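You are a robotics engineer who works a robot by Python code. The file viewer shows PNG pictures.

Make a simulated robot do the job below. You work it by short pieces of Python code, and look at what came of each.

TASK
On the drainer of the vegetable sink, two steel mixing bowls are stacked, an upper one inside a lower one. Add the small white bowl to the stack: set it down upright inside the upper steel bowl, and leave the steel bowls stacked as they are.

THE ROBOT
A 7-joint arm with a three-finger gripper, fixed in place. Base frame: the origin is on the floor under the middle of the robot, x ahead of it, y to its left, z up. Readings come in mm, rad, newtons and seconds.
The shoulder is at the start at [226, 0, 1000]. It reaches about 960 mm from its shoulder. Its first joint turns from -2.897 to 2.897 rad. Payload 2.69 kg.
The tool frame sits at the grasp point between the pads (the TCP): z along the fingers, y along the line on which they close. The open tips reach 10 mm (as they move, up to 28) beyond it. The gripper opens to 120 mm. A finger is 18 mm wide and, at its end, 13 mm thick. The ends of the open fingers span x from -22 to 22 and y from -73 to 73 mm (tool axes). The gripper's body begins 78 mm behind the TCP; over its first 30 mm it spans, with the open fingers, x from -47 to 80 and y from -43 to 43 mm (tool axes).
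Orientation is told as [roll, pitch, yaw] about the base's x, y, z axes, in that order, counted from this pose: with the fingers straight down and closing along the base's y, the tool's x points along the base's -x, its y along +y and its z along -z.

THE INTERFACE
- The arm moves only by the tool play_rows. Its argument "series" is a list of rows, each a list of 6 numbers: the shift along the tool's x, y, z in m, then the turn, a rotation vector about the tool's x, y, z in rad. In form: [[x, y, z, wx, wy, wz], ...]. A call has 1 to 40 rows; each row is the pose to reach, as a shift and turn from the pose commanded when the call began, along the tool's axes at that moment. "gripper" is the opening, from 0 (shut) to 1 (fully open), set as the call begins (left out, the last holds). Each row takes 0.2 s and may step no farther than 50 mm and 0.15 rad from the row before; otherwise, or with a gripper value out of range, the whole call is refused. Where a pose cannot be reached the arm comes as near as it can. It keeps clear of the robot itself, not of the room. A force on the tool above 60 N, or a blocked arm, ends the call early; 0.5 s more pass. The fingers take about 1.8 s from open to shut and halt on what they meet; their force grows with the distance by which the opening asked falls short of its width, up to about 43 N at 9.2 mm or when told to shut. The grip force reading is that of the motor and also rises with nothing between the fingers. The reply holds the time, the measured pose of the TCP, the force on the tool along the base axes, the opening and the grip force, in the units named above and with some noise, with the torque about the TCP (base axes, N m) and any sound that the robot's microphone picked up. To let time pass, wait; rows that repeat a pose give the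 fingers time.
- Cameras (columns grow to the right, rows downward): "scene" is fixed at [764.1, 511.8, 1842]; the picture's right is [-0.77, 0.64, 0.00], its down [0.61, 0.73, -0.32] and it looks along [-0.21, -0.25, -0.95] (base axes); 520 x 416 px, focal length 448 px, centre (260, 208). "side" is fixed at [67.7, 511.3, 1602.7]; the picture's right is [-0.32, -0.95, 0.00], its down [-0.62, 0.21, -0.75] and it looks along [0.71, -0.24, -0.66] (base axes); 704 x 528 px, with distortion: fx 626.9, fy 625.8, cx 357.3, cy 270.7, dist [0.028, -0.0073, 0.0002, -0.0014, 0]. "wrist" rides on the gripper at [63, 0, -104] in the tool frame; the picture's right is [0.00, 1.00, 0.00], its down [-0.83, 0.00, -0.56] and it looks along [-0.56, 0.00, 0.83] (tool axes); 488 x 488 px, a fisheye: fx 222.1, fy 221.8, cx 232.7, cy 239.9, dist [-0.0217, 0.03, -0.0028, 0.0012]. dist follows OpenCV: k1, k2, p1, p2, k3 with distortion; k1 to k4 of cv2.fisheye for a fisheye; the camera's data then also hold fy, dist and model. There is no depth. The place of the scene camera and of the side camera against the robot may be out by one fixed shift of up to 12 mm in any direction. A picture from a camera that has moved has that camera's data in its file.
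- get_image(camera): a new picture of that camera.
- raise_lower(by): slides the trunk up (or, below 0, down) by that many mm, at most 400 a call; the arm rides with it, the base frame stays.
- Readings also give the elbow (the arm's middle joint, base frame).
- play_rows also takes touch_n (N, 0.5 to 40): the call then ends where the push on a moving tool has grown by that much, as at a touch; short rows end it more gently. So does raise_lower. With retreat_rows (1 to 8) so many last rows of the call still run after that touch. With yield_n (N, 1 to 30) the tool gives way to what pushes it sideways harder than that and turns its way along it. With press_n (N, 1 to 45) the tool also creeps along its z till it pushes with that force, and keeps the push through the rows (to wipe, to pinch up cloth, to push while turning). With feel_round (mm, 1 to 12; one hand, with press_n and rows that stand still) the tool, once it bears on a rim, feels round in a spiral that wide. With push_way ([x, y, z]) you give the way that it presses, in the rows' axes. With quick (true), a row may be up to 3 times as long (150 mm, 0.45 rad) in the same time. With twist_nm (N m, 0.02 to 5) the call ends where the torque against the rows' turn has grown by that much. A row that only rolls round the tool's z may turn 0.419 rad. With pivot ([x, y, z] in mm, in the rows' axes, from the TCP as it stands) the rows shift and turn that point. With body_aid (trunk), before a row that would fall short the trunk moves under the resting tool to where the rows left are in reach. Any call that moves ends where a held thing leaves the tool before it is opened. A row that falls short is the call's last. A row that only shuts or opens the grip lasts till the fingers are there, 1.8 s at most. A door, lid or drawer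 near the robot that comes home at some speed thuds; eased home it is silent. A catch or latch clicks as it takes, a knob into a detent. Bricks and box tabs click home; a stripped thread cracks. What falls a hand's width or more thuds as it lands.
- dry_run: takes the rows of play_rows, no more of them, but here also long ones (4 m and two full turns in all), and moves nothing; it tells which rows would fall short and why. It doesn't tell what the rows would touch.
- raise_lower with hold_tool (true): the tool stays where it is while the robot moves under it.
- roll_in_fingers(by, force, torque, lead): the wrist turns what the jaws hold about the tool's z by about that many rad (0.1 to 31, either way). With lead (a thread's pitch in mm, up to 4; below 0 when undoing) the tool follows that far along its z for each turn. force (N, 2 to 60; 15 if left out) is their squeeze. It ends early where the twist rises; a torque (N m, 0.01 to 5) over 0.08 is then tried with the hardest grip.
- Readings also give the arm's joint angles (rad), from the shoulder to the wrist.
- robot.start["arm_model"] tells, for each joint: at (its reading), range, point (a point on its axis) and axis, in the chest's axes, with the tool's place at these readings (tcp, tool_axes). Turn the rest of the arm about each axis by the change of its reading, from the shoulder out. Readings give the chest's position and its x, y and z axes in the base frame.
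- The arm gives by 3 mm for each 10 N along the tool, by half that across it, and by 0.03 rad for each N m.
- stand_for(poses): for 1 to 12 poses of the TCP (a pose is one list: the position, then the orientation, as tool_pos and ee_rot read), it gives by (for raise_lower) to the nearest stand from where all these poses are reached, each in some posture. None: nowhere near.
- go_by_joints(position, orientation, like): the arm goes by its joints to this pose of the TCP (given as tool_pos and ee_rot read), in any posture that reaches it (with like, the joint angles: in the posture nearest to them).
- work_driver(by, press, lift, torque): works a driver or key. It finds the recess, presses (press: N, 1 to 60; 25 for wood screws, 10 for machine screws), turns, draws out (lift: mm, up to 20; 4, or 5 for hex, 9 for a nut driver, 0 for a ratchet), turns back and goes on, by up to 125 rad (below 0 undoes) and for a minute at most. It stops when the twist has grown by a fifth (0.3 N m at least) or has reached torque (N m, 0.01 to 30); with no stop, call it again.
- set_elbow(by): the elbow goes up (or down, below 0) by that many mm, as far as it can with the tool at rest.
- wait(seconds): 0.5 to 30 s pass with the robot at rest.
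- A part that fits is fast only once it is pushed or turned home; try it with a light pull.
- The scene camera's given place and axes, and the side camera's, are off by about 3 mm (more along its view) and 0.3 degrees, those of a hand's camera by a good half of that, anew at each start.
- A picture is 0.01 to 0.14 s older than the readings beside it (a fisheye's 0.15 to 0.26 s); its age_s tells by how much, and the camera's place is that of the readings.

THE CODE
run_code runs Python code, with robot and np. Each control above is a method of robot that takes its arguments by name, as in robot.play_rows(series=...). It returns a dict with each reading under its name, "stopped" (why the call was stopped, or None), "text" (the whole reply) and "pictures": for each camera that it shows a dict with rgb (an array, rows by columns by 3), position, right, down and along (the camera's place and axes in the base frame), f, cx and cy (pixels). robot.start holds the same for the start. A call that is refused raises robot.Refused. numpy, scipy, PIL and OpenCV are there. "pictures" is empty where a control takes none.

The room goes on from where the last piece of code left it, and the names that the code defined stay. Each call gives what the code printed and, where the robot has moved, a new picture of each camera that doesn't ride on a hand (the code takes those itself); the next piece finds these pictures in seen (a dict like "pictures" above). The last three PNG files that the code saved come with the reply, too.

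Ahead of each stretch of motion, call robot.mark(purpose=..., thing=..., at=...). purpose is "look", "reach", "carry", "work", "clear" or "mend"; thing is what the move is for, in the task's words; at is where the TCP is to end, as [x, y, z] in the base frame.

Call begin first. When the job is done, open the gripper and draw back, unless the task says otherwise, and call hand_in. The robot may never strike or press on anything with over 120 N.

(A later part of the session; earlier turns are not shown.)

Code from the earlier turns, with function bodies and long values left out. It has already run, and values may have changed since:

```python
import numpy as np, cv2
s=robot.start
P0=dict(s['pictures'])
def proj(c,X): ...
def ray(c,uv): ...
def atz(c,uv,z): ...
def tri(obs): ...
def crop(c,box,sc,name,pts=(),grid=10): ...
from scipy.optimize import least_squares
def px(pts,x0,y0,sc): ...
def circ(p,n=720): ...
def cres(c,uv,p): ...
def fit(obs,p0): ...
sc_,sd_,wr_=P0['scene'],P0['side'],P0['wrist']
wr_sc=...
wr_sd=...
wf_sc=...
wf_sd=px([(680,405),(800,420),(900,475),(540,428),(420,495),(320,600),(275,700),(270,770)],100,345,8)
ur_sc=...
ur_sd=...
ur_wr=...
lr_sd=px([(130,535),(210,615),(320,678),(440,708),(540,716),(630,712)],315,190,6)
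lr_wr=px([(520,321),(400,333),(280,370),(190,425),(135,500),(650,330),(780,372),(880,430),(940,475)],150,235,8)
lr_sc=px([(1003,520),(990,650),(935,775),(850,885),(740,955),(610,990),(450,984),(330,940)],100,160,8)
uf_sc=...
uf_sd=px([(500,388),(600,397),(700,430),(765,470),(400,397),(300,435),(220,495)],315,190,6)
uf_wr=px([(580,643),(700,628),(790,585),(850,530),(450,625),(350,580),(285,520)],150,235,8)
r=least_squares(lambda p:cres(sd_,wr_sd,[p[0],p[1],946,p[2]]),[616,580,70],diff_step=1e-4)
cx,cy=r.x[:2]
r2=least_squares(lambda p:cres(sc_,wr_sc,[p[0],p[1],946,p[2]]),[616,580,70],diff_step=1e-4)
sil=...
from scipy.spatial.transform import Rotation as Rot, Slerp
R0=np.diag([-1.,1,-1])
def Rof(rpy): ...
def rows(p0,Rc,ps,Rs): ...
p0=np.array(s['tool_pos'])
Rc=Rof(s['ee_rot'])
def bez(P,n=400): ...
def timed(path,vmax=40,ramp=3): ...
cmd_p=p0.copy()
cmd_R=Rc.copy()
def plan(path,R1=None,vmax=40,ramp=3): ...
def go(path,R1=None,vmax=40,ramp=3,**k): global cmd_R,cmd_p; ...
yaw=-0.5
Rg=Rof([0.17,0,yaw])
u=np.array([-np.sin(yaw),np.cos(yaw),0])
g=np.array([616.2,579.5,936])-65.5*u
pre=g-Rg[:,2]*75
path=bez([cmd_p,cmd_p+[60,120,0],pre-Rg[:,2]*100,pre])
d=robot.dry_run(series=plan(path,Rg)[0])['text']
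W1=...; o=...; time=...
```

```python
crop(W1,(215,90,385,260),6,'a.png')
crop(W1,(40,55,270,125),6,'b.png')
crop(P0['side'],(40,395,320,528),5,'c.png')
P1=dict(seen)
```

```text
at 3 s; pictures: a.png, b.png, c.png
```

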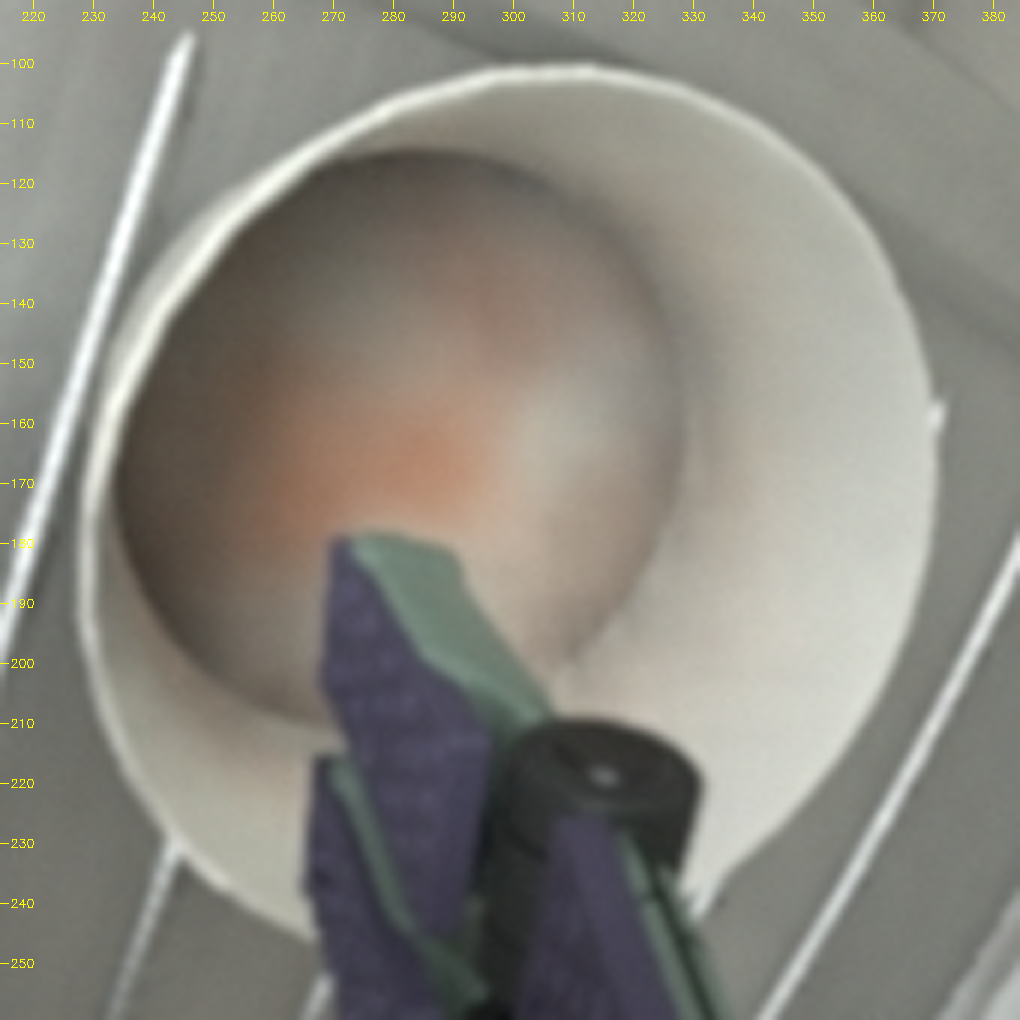

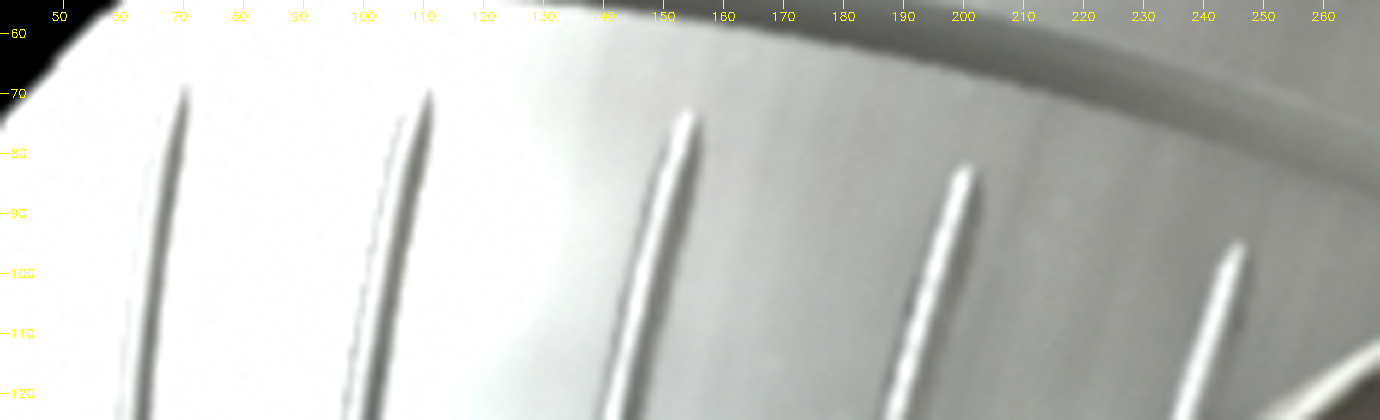

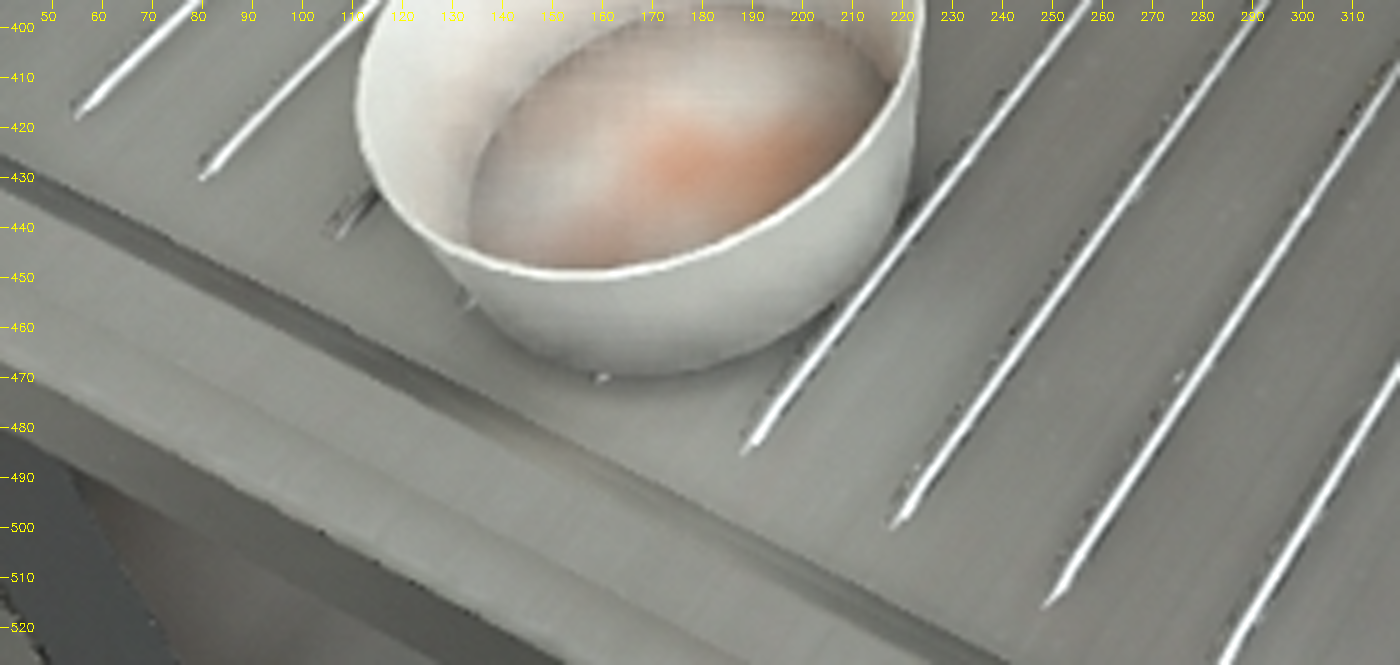

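```python
wr_w1=px([(580,73),(680,90),(770,133),(850,210),(905,310),(932,460),(912,600),(860,720),(780,825),(490,78),(400,103),(310,153),(220,235),(150,335),(105,440),(86,560),(95,670),(135,780),(220,882),(290,925)],215,90,6)
wf_w1=px([(420,148),(520,168),(600,220),(660,310),(685,430),(660,550),(590,655),(300,722),(220,685),(150,600),(118,510)],215,90,6)
print(fit([(W1,wr_w1),(sc_,wr_sc),(sd_,wr_sd)],[616,580,946,70]))
def adj(c,d,tool=False):
    c=dict(c);A=np.array([c['right'],c['down'],c['along']]).T
    c['position']=c['position']+A@d[:3];A=A@Rot.from_rotvec(d[3:6]/1000).as_matrix()
    c['right'],c['down'],c['along']=A.T;return c
def shift(c,t): c=dict(c);c['position']=c['position']+t;return c
ribs=[dict(sc=px([(1092,862)],0,0,3),sd=px([(895,524)],40,395,5),w0=px([(758,377)],0,0,2),w1=px([(966,168)],40,55,6)),
      dict(sc=px([(1093,800)],0,0,3),sd=px([(1047,604)],40,395,5),w0=px([(742,343)],0,0,2),w1=px([(691,113)],40,55,6)),
      dict(sd=px([(745,452)],40,395,5),w1=px([(1239,244)],40,55,6),w0=px([(772,408)],0,0,2))]
def cams(x): return dict(sc=shift(adj(sc_,x[0:6]),x[18:21]),sd=shift(adj(sd_,x[6:12]),x[18:21]),w0=adj(wr_,x[12:18]),w1=adj(W1,x[12:18]))
def F(x):
    C=cams(x);q=x[21:41].reshape(5,4);X=x[41:].reshape(-1,3);out=[]
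    for p,ob in zip(q,[dict(sc=wr_sc,sd=wr_sd,w1=wr_w1),dict(sc=wf_sc,sd=wf_sd,w1=wf_w1),dict(sc=ur_sc,sd=ur_sd,w0=ur_wr),dict(sc=uf_sc,sd=uf_sd,w0=uf_wr),dict(sc=lr_sc,sd=lr_sd,w0=lr_wr)]):
        for k,uv in ob.items(): out.append(cres(C[k],uv,p)/0.5)
    for Xi,ob in zip(X,ribs):
        for k,uv in ob.items(): out.append((proj(C[k],Xi)-uv)[0]/0.9)
    sg=np.array([2,2,4,4,4,4]);out+= [x[0:6]/sg,x[6:12]/sg,x[12:18]/(sg*.55),x[18:21]/5]
    return np.concatenate(out)
x0=np.r_[np.zeros(21),616,580,946,69.5,616,580,888,56.5,742,209,1020,109,743,209,921,90,742,209,985,109,500,542,884,467,511,884,532,573,884]
def J(x):
    f=F(x);return np.stack([(F(x+0.02*e)-f)/0.02 for e in np.eye(len(x))],1)
r=least_squares(F,x0,jac=J);xb=r.x;np.set_printoptions(suppress=True,precision=2)
print(xb[:21]);print(xb[21:41].reshape(5,4));print(xb[41:].reshape(-1,3));print(np.sqrt((r.fun**2).mean()))
# where the pad tips lie in the wrist picture
tp=np.array(o['tool_pos']);Rt=Rof(o['ee_rot'])
for c in (W1,cams(xb)['w1']):
  for name,uv,xx in [('finger tip corner',(270,179.5),22),('thumb tip corner',(193,199),9)]:
    d=Rt.T@ray(c,uv)[0];c0=Rt.T@(c['position']-tp);print(name,c0+d*(xx-c0[0])/d[0])
```

```text
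(array([613.4, 579.6, 949.8,  70.4]), [0.94, 2.11, 1.13])
[ 0.97 -0.08 -2.9  -0.72  3.33  1.14  0.88 -0.31  1.43 -0.2   0.27  4.12
  0.35  0.3   1.47  0.66  1.15 -1.49 -3.04 -1.47  4.4 ]
[[ 611.78  578.57  953.83   69.23]
 [ 612.16  578.57  896.62   55.91]
 [ 736.25  210.04 1026.18  108.64]
 [ 737.42  210.29  927.69   89.99]
 [ 736.96  210.27  993.36  109.12]]
[[495.59 543.4  891.22]
 [463.57 512.42 889.96]
 [527.62 575.33 891.02]]
0.5838492169935763
finger tip corner [22.   20.96 17.76]
thumb tip corner [  9.   -24.96  18.48]
finger tip corner [22.   20.88 15.93]
thumb tip corner [  9.   -24.03  17.17]
at 3 s; pictures: none, as the robot has not moved
```

```python
CB=cams(xb)
wc=np.array([612.6,579.6,953.3])
g=np.array([wc[0],wc[1],943.])-65.6*u
robot.mark(purpose='reach',thing='small white bowl',at=[float(x) for x in g])
o=go(bez([cmd_p,g-Rg[:,2]*35,g]),vmax=18,ramp=2)
if not o['stopped'] and np.linalg.norm(o['force'])<4:
    o=robot.play_rows(series=[[0,0,0,0,0,0]],gripper=0);print(o['text'])
    time.sleep(0.25)
W2=robot.get_image(camera='wrist')['pictures']['wrist']
c=adj(W2,xb[12:18])
crop(W2,(0,0,488,488),2,'a.png',pts=[(proj(c,circ(xb[21:25],60)),(255,0,0)),(proj(c,circ(xb[25:29],40)),(0,0,255))],grid=50)
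```

```text
6 rows
clock: 4.5
tool_pos: [581.5, 521.0, 942.1]
ee_rot: [0.17, -0.003, -0.504]
force: [-0.9, 0.1, 0.5]
wrist_torque: [-0.02, 0.02, 0.01]
grip_width: 47.5
grip_force: 0.0
joint angles: [-0.286, 1.908, -1.534, 1.3, -1.346, 1.55, -1.033]
elbow: [540.8, 130.5, 1121.3]
joints allow a turn about the tool's z of: [4.014, -1.92]
trunk travel left (down, up): [-577.0, 37.0]
chest position: [126.6, -0.0, 999.8]
chest axes: [[1.0, 0.0, 0.0], [0.0, 1.0, 0.0], [0.0, 0.0, 1.0]]
clock: 5.7
tool_pos: [579.5, 520.9, 942.7]
ee_rot: [0.17, -0.005, -0.501]
force: [-0.7, 0.1, 1.4]
mean force: [-0.3, 0.05, 0.27]
wrist_torque: [0.04, -0.01, 0.04]
grip_width: 8.8
grip_force: 37.7
joint angles: [-0.286, 1.909, -1.534, 1.3, -1.346, 1.548, -1.033]
elbow: [542.8, 129.4, 1119.5]
joints allow a turn about the tool's z of: [4.014, -1.92]
trunk travel left (down, up): [-577.0, 37.0]
chest position: [126.5, -0.0, 999.8]
chest axes: [[1.0, 0.0, 0.0001], [0.0, 1.0, 0.0001], [-0.0001, -0.0001, 1.0]]
at 6 s; pictures: scene, side, a.png
```

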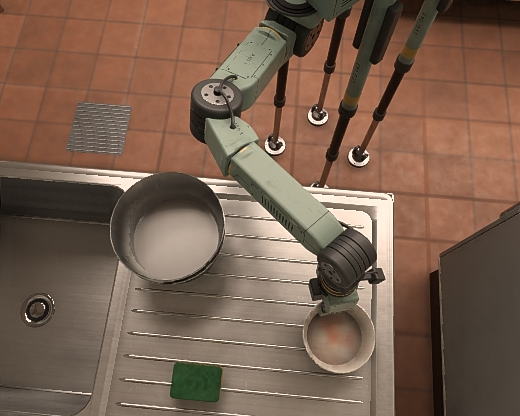

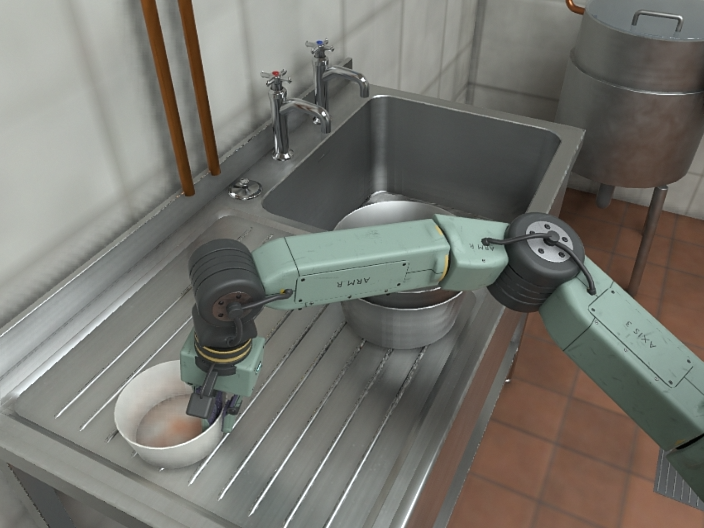

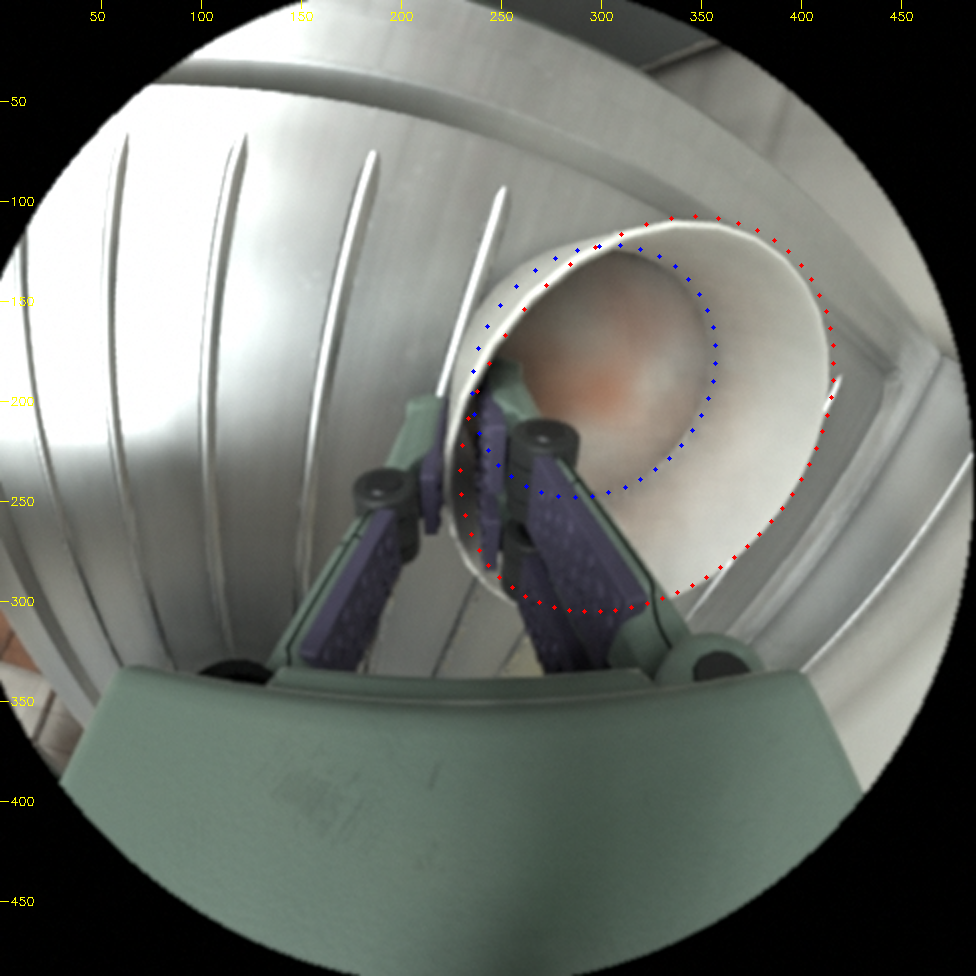

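```python
stc=np.array([737.3,210.3,927.7])
pl=np.array([stc[0],stc[1],978.5])-56*u
hov=np.array([pl[0],pl[1],1120.])
a=cmd_p.copy()
path=bez([a,a+[0,0,130],a+[0,0,215],np.r_[(a[:2]+hov[:2])/2,1150],hov+[-10,30,25],hov])
for p in timed(path,34,4)[0]:
    print(p.round(0),'gap',round(np.linalg.norm((p+65*u-stc)[:2])-180),'base over steel rim',round(p[2]-51-1026))
d=robot.dry_run(series=plan(path,None,34,4)[0])['text'];print(d)
if 'every row' in d:
    robot.mark(purpose='carry',thing='small white bowl',at=[float(x) for x in pl])
    o=go(path,None,34,4)
    time.sleep(0.25)
    W3=robot.get_image(camera='wrist')['pictures']['wrist']
    c=adj(W3,xb[12:18])
    crop(W3,(0,0,488,488),2,'a.png',pts=[(proj(c,circ(xb[29:33],60)),(255,0,0)),(proj(c,circ(xb[33:37],40)),(0,0,255))],grid=50)
```

```text
[581. 522. 948.] gap 209 base over steel rim -129
[581. 522. 961.] gap 209 base over steel rim -116
[581. 522. 981.] gap 209 base over steel rim -96
[ 582.  520. 1010.] gap 207 base over steel rim -67
[ 584.  514. 1041.] gap 201 base over steel rim -36
[ 588.  502. 1070.] gap 188 base over steel rim -7
[ 595.  483. 1095.] gap 168 base over steel rim 18
[ 604.  458. 1113.] gap 141 base over steel rim 36
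[ 614.  430. 1125.] gap 112 base over steel rim 48
[ 625.  401. 1133.] gap 81 base over steel rim 56
[ 635.  372. 1138.] gap 50 base over steel rim 61
[ 646.  342. 1140.] gap 18 base over steel rim 63
[ 657.  312. 1142.] gap -14 base over steel rim 65
[ 668.  282. 1141.] gap -46 base over steel rim 64
[ 678.  252. 1140.] gap -78 base over steel rim 63
[ 689.  222. 1137.] gap -109 base over steel rim 60
[ 699.  195. 1132.] gap -138 base over steel rim 55
[ 705.  176. 1127.] gap -157 base over steel rim 50
[ 709.  165. 1123.] gap -168 base over steel rim 46
[ 710.  161. 1120.] gap -171 base over steel rim 43
every row is in reach
20 rows
clock: 9.9
tool_pos: [709.2, 160.8, 1120.1]
ee_rot: [0.169, -0.003, -0.499]
force: [0.0, 0.0, -1.2]
wrist_torque: [-0.07, 0.0, 0.0]
grip_width: 8.8
grip_force: 42.5
joint angles: [0.525, 2.011, -1.096, 1.401, -1.169, 1.901, -1.553]
elbow: [517.9, -130.8, 1169.4]
joints allow a turn about the tool's z of: [4.538, -1.396]
trunk travel left (down, up): [-577.0, 37.0]
chest position: [126.6, -0.0, 999.8]
chest axes: [[1.0, 0.0, 0.0], [0.0, 1.0, 0.0], [0.0, 0.0, 1.0]]
at 10 s; pictures: scene, side, a.png
```

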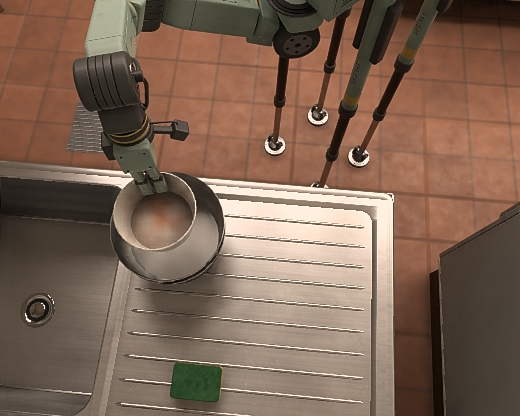

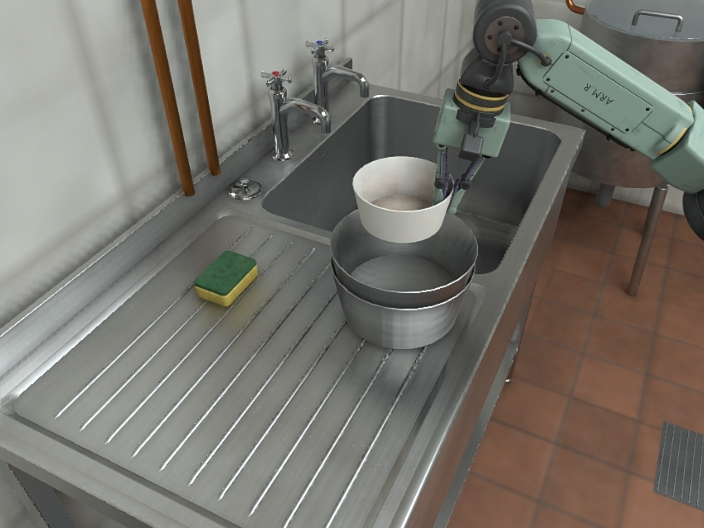

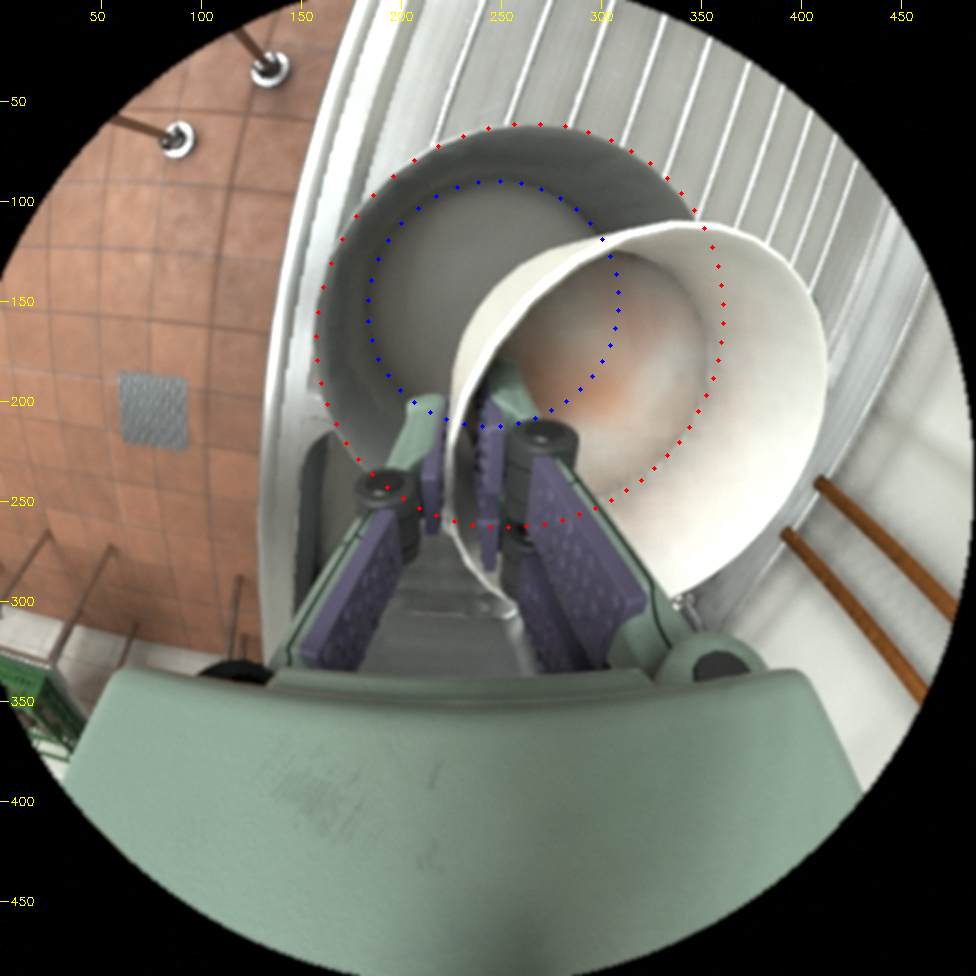

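```python
pl=pl+1.5*u
robot.mark(purpose='carry',thing='small white bowl',at=[float(x) for x in pl])
o=go(bez([cmd_p,pl+[0,0,11]]),None,24,2)
if not o['stopped'] and np.linalg.norm(o['force'])<4:
    o=go(bez([cmd_p,pl+[0,0,-5]]),None,2.0,1,touch_n=2.5)
time.sleep(0.25)
W4=robot.get_image(camera='wrist')['pictures']['wrist']
c=adj(W4,xb[12:18])
crop(W4,(0,0,488,488),2,'a.png',pts=[(proj(c,circ(xb[29:33],60)),(255,0,0)),(proj(c,circ(xb[33:37],40)),(0,0,255))],grid=50)
crop(robot.get_image(camera='side')['pictures']['side'],(315,150,515,360),5,'b.png')
```

```text
8 rows
clock: 11.8
tool_pos: [709.8, 162.5, 990.5]
ee_rot: [0.167, -0.002, -0.502]
force: [-0.3, -0.3, -1.0]
wrist_torque: [-0.04, 0.02, 0.0]
grip_width: 8.8
grip_force: 43.1
joint angles: [0.613, 1.822, -1.211, 1.689, -1.286, 1.717, -1.471]
elbow: [527.4, -173.2, 1103.3]
joints allow a turn about the tool's z of: [4.538, -1.571]
trunk travel left (down, up): [-577.0, 37.0]
chest position: [126.7, -0.0, 999.7]
chest axes: [[1.0, 0.0, -0.0001], [0.0, 1.0, 0.0], [0.0001, 0.0, 1.0]]
9 rows
clock: 13.8
tool_pos: [710.1, 162.6, 979.8]
ee_rot: [0.178, -0.006, -0.501]
force: [-0.2, -0.4, 2.2]
wrist_torque: [0.03, -0.02, -0.01]
grip_width: 8.8
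grip_force: 43.2
joint angles: [0.623, 1.805, -1.22, 1.714, -1.3, 1.696, -1.466]
elbow: [530.9, -177.0, 1099.2]
joints allow a turn about the tool's z of: [4.538, -1.571]
trunk travel left (down, up): [-577.0, 36.0]
chest position: [126.5, -0.0, 999.8]
chest axes: [[1.0, 0.0, 0.0001], [0.0, 1.0, 0.0], [-0.0001, 0.0, 1.0]]
stopped in row 8: the force on the tool changed by as much as was asked; the commanded pose now lies on the row's line, as far along as the tool got
at 14 s; pictures: scene, side, a.png, b.png
```

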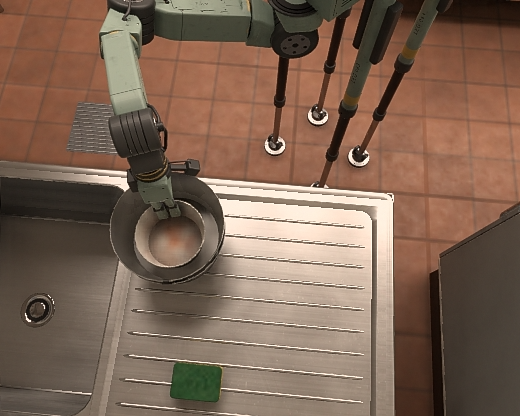

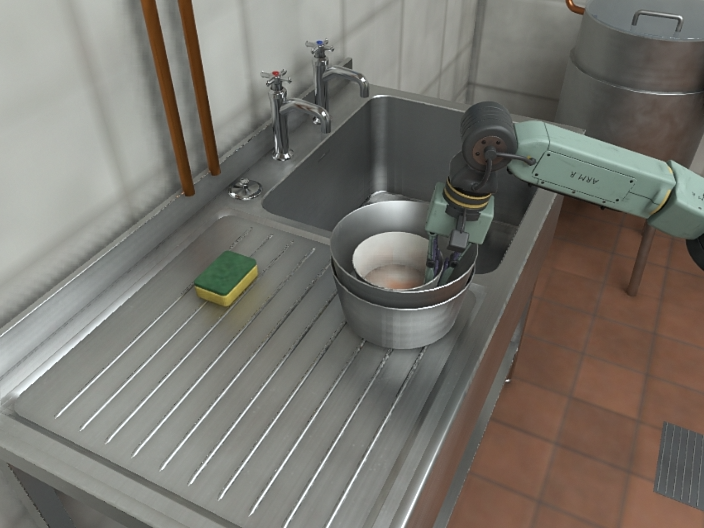

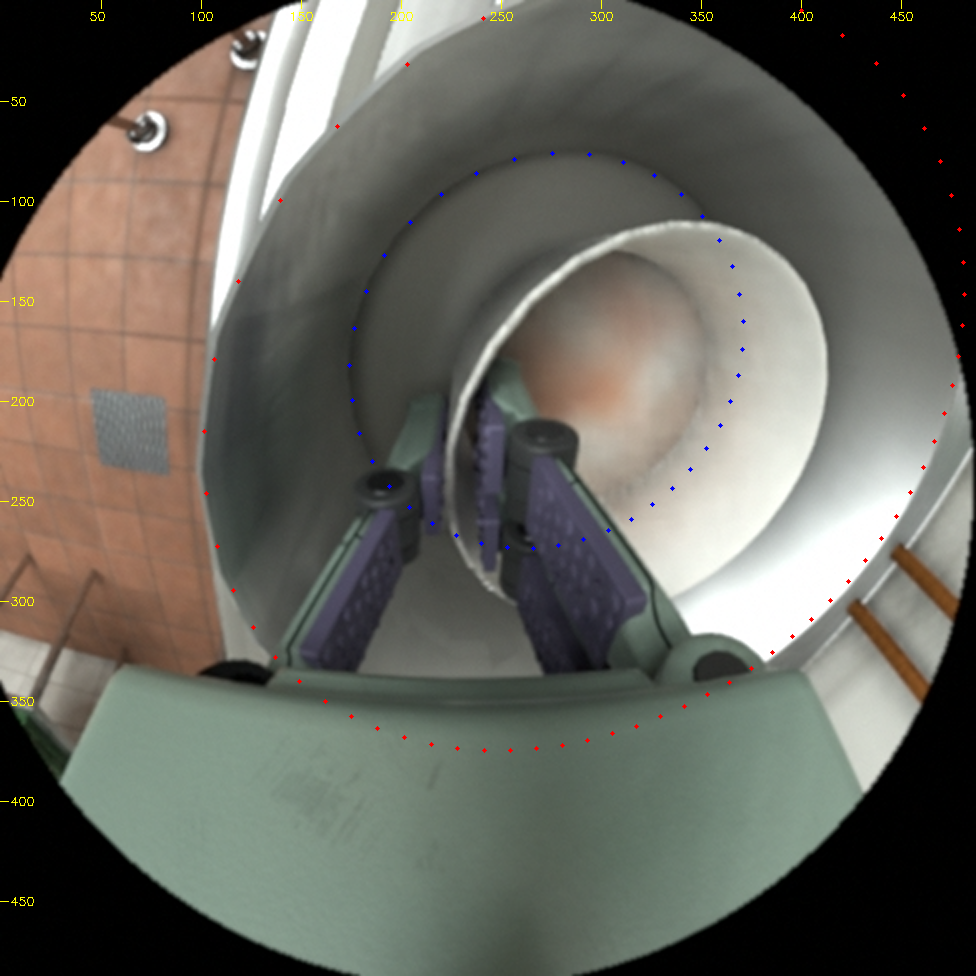

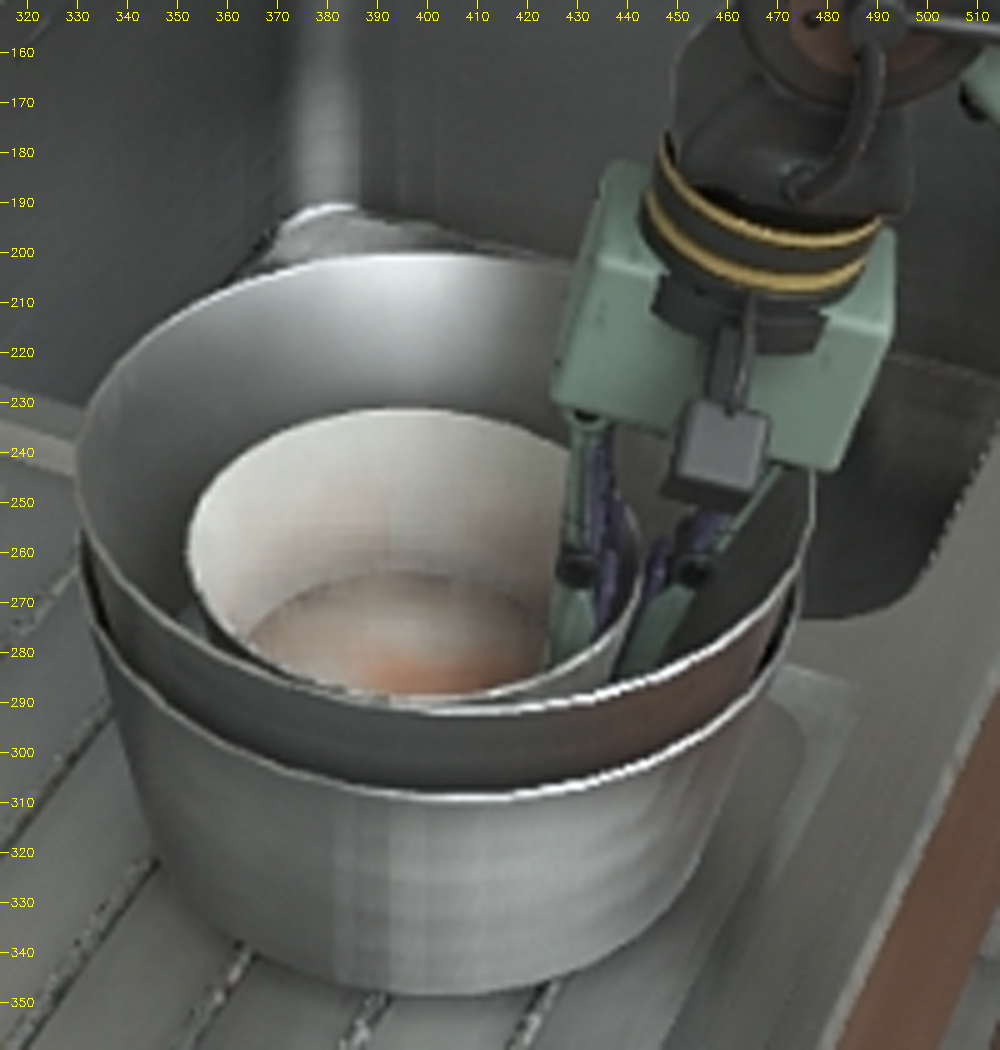

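```python
a=cmd_p.copy()
up=a+[0,0,100]-7*u
end=np.array([640,130,1170.])
robot.mark(purpose='clear',thing='small white bowl',at=[float(x) for x in end])
o=robot.play_rows(series=[[0,0,0,0,0,0]],gripper=0.21);print(o['text'])
if o['grip_width']>20 and np.linalg.norm(o['force'])<4:
    o=go(bez([a,a-Rg[:,2]*42,up-[0,0,30],up]),None,26,2)
    if not o['stopped']:
        path=bez([up,up+[0,0,50],end])
        d=robot.dry_run(series=plan(path,None,30,2)[0])['text'];print(d)
        if 'every row' in d: o=go(path,None,30,2,gripper=1)
time.sleep(0.3)
W5=robot.get_image(camera='wrist')['pictures']['wrist']
crop(W5,(0,0,488,488),2,'a.png',grid=50)
S5=robot.get_image(camera='side')['pictures']['side'];C5=robot.get_image(camera='scene')['pictures']['scene']
wexp=np.r_[(a+64*u)[:2],990,69.2]
crop(S5,(315,190,495,360),6,'b.png',pts=[(proj(CB['sd'],circ(wexp,30)),(0,255,0)),(proj(CB['sd'],circ(xb[29:33],40)),(255,0,0))])
crop(C5,(100,160,240,300),8,'c.png',pts=[(proj(CB['sc'],circ(wexp,30)),(0,255,0)),(proj(CB['sc'],circ(xb[29:33],40)),(255,0,0))])
```

```text
clock: 14.7
tool_pos: [710.2, 162.7, 979.8]
ee_rot: [0.168, -0.002, -0.502]
force: [-0.6, 0.0, 1.0]
mean force: [0.03, -0.05, 0.35]
wrist_torque: [-0.01, -0.01, 0.03]
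grip_width: 24.7
grip_force: 0.0
joint angles: [0.618, 1.808, -1.222, 1.707, -1.297, 1.703, -1.468]
elbow: [528.4, -175.2, 1096.2]
joints allow a turn about the tool's z of: [4.538, -1.571]
trunk travel left (down, up): [-577.0, 36.0]
chest position: [126.6, -0.0, 999.7]
chest axes: [[1.0, 0.0, 0.0], [0.0, 1.0, 0.0], [0.0, 0.0, 1.0]]
6 rows
clock: 16.2
tool_pos: [707.1, 156.4, 1079.3]
ee_rot: [0.171, -0.002, -0.502]
force: [0.2, 0.6, -0.5]
wrist_torque: [-0.02, -0.03, 0.02]
grip_width: 24.7
grip_force: 0.0
joint angles: [0.576, 1.944, -1.115, 1.522, -1.192, 1.841, -1.522]
elbow: [518.9, -155.0, 1145.7]
joints allow a turn about the tool's z of: [4.538, -1.396]
trunk travel left (down, up): [-577.0, 36.0]
chest position: [126.6, -0.0, 999.8]
chest axes: [[1.0, 0.0, 0.0001], [0.0, 1.0, 0.0], [-0.0001, 0.0, 1.0]]
every row is in reach
6 rows
clock: 17.8
tool_pos: [640.8, 128.8, 1169.0]
ee_rot: [0.169, -0.003, -0.505]
force: [-0.4, -0.3, 0.7]
wrist_torque: [0.01, 0.01, -0.01]
grip_width: 120.1
grip_force: 0.1
joint angles: [0.66, 2.068, -0.937, 1.517, -1.035, 1.981, -1.457]
elbow: [486.5, -167.6, 1189.8]
joints allow a turn about the tool's z of: [4.538, -1.571]
trunk travel left (down, up): [-577.0, 36.0]
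chest position: [126.6, -0.1, 999.8]
chest axes: [[1.0, 0.0, 0.0], [0.0, 1.0, 0.0001], [0.0, -0.0001, 1.0]]
at 18 s; pictures: scene, side, a.png, b.png, c.png
```

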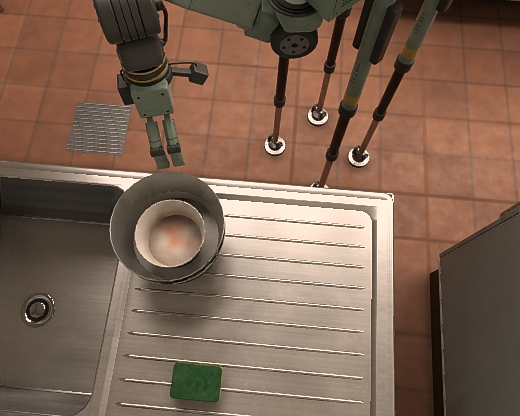

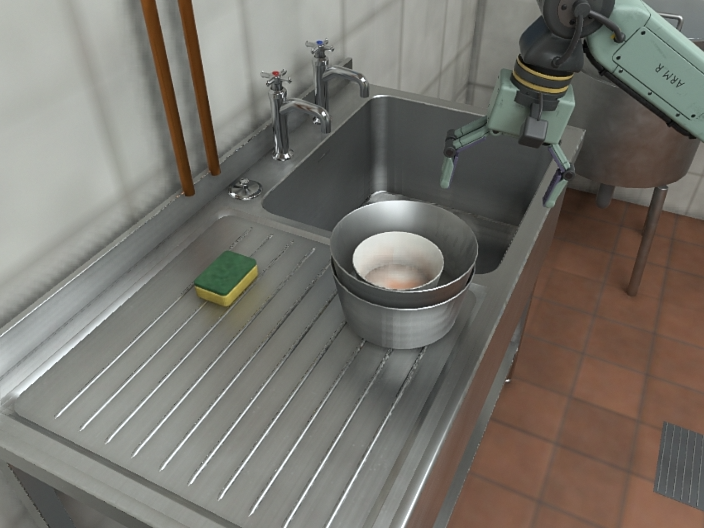

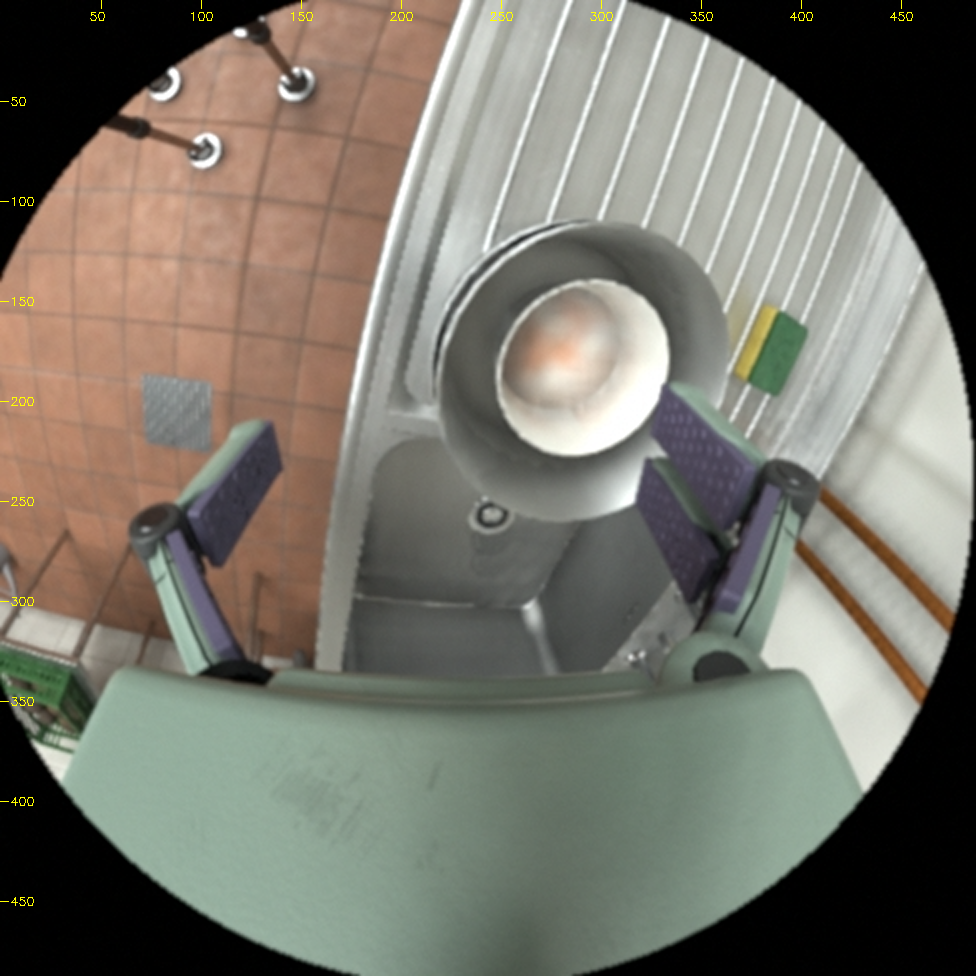

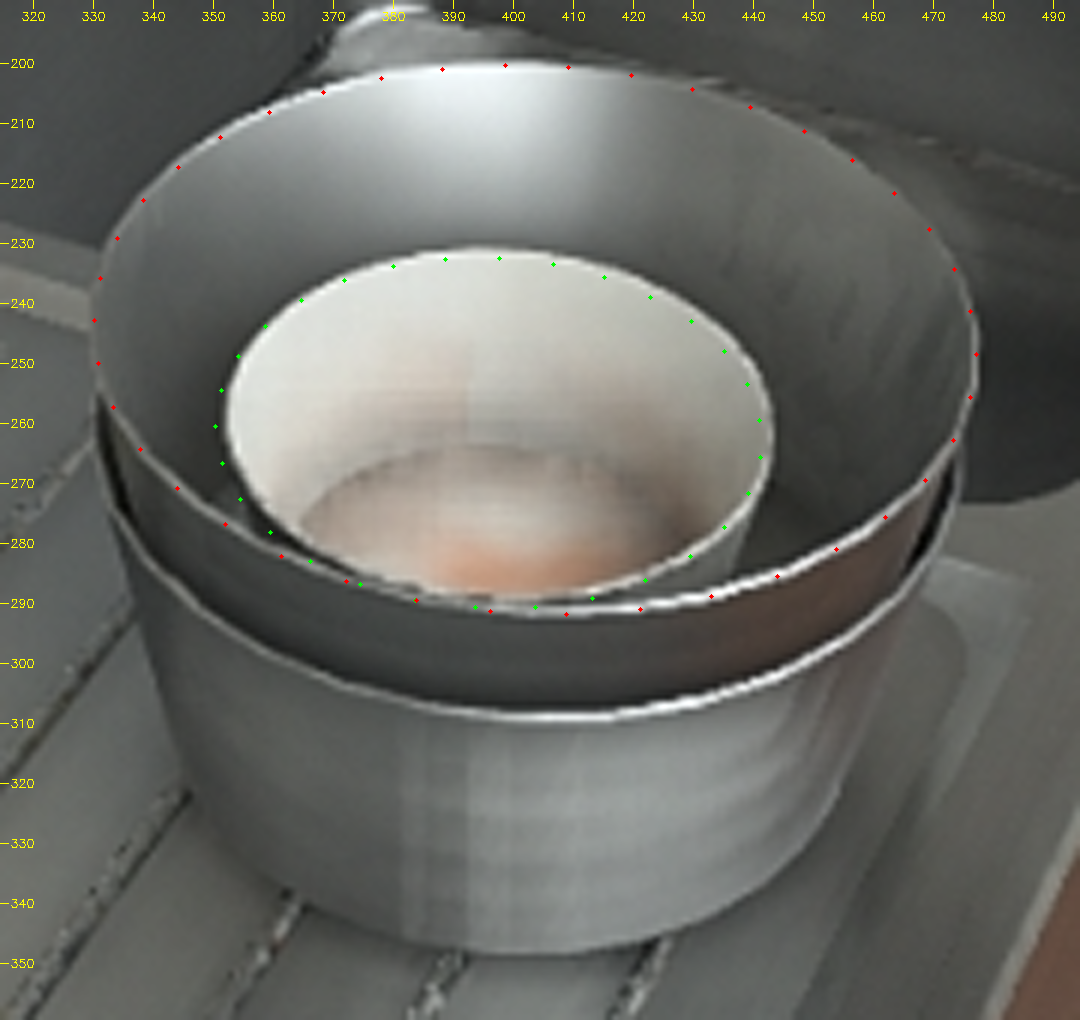

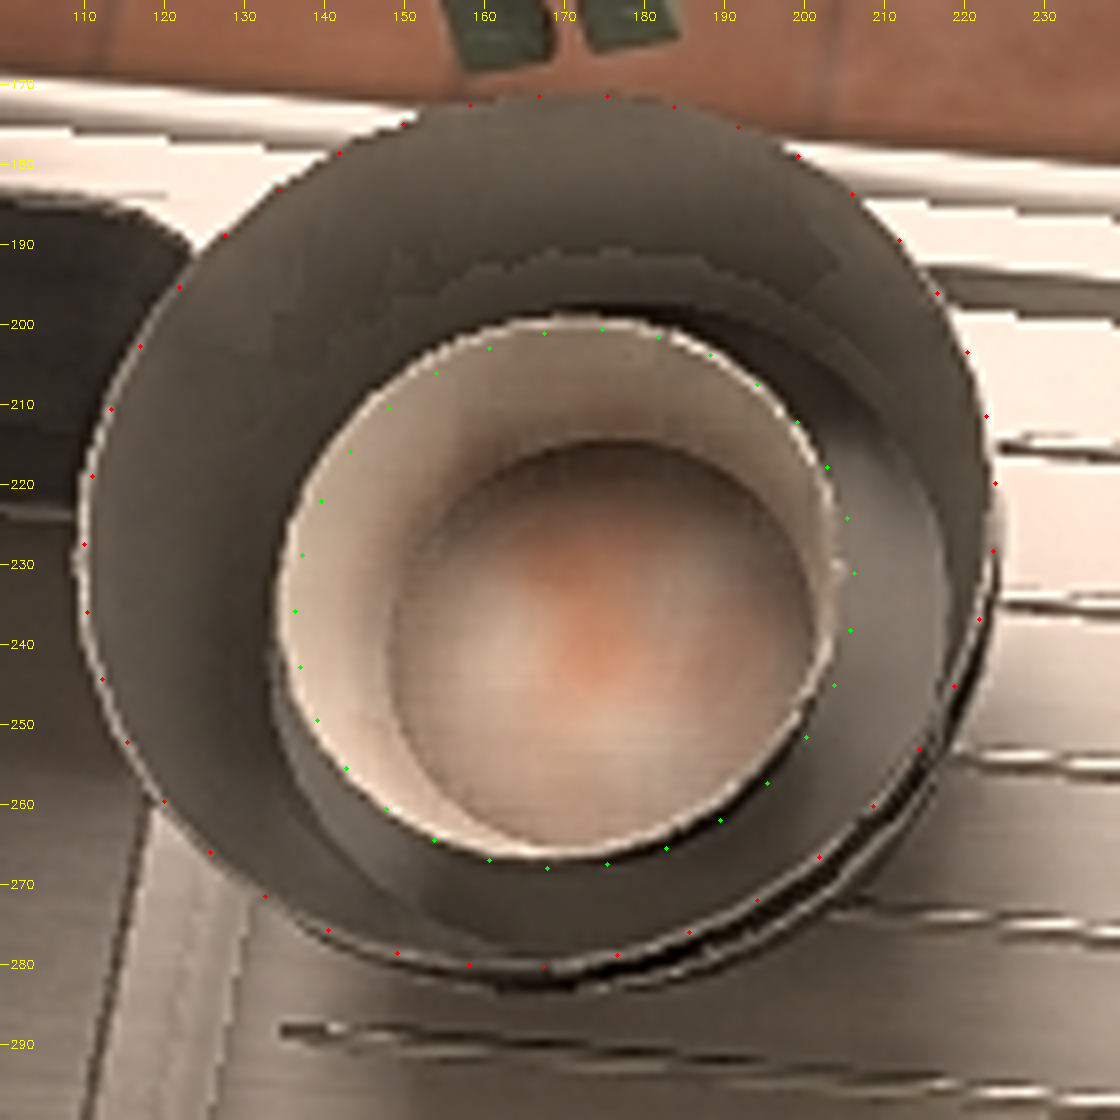

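Request:
hand_in()

```text
Handed in.
```

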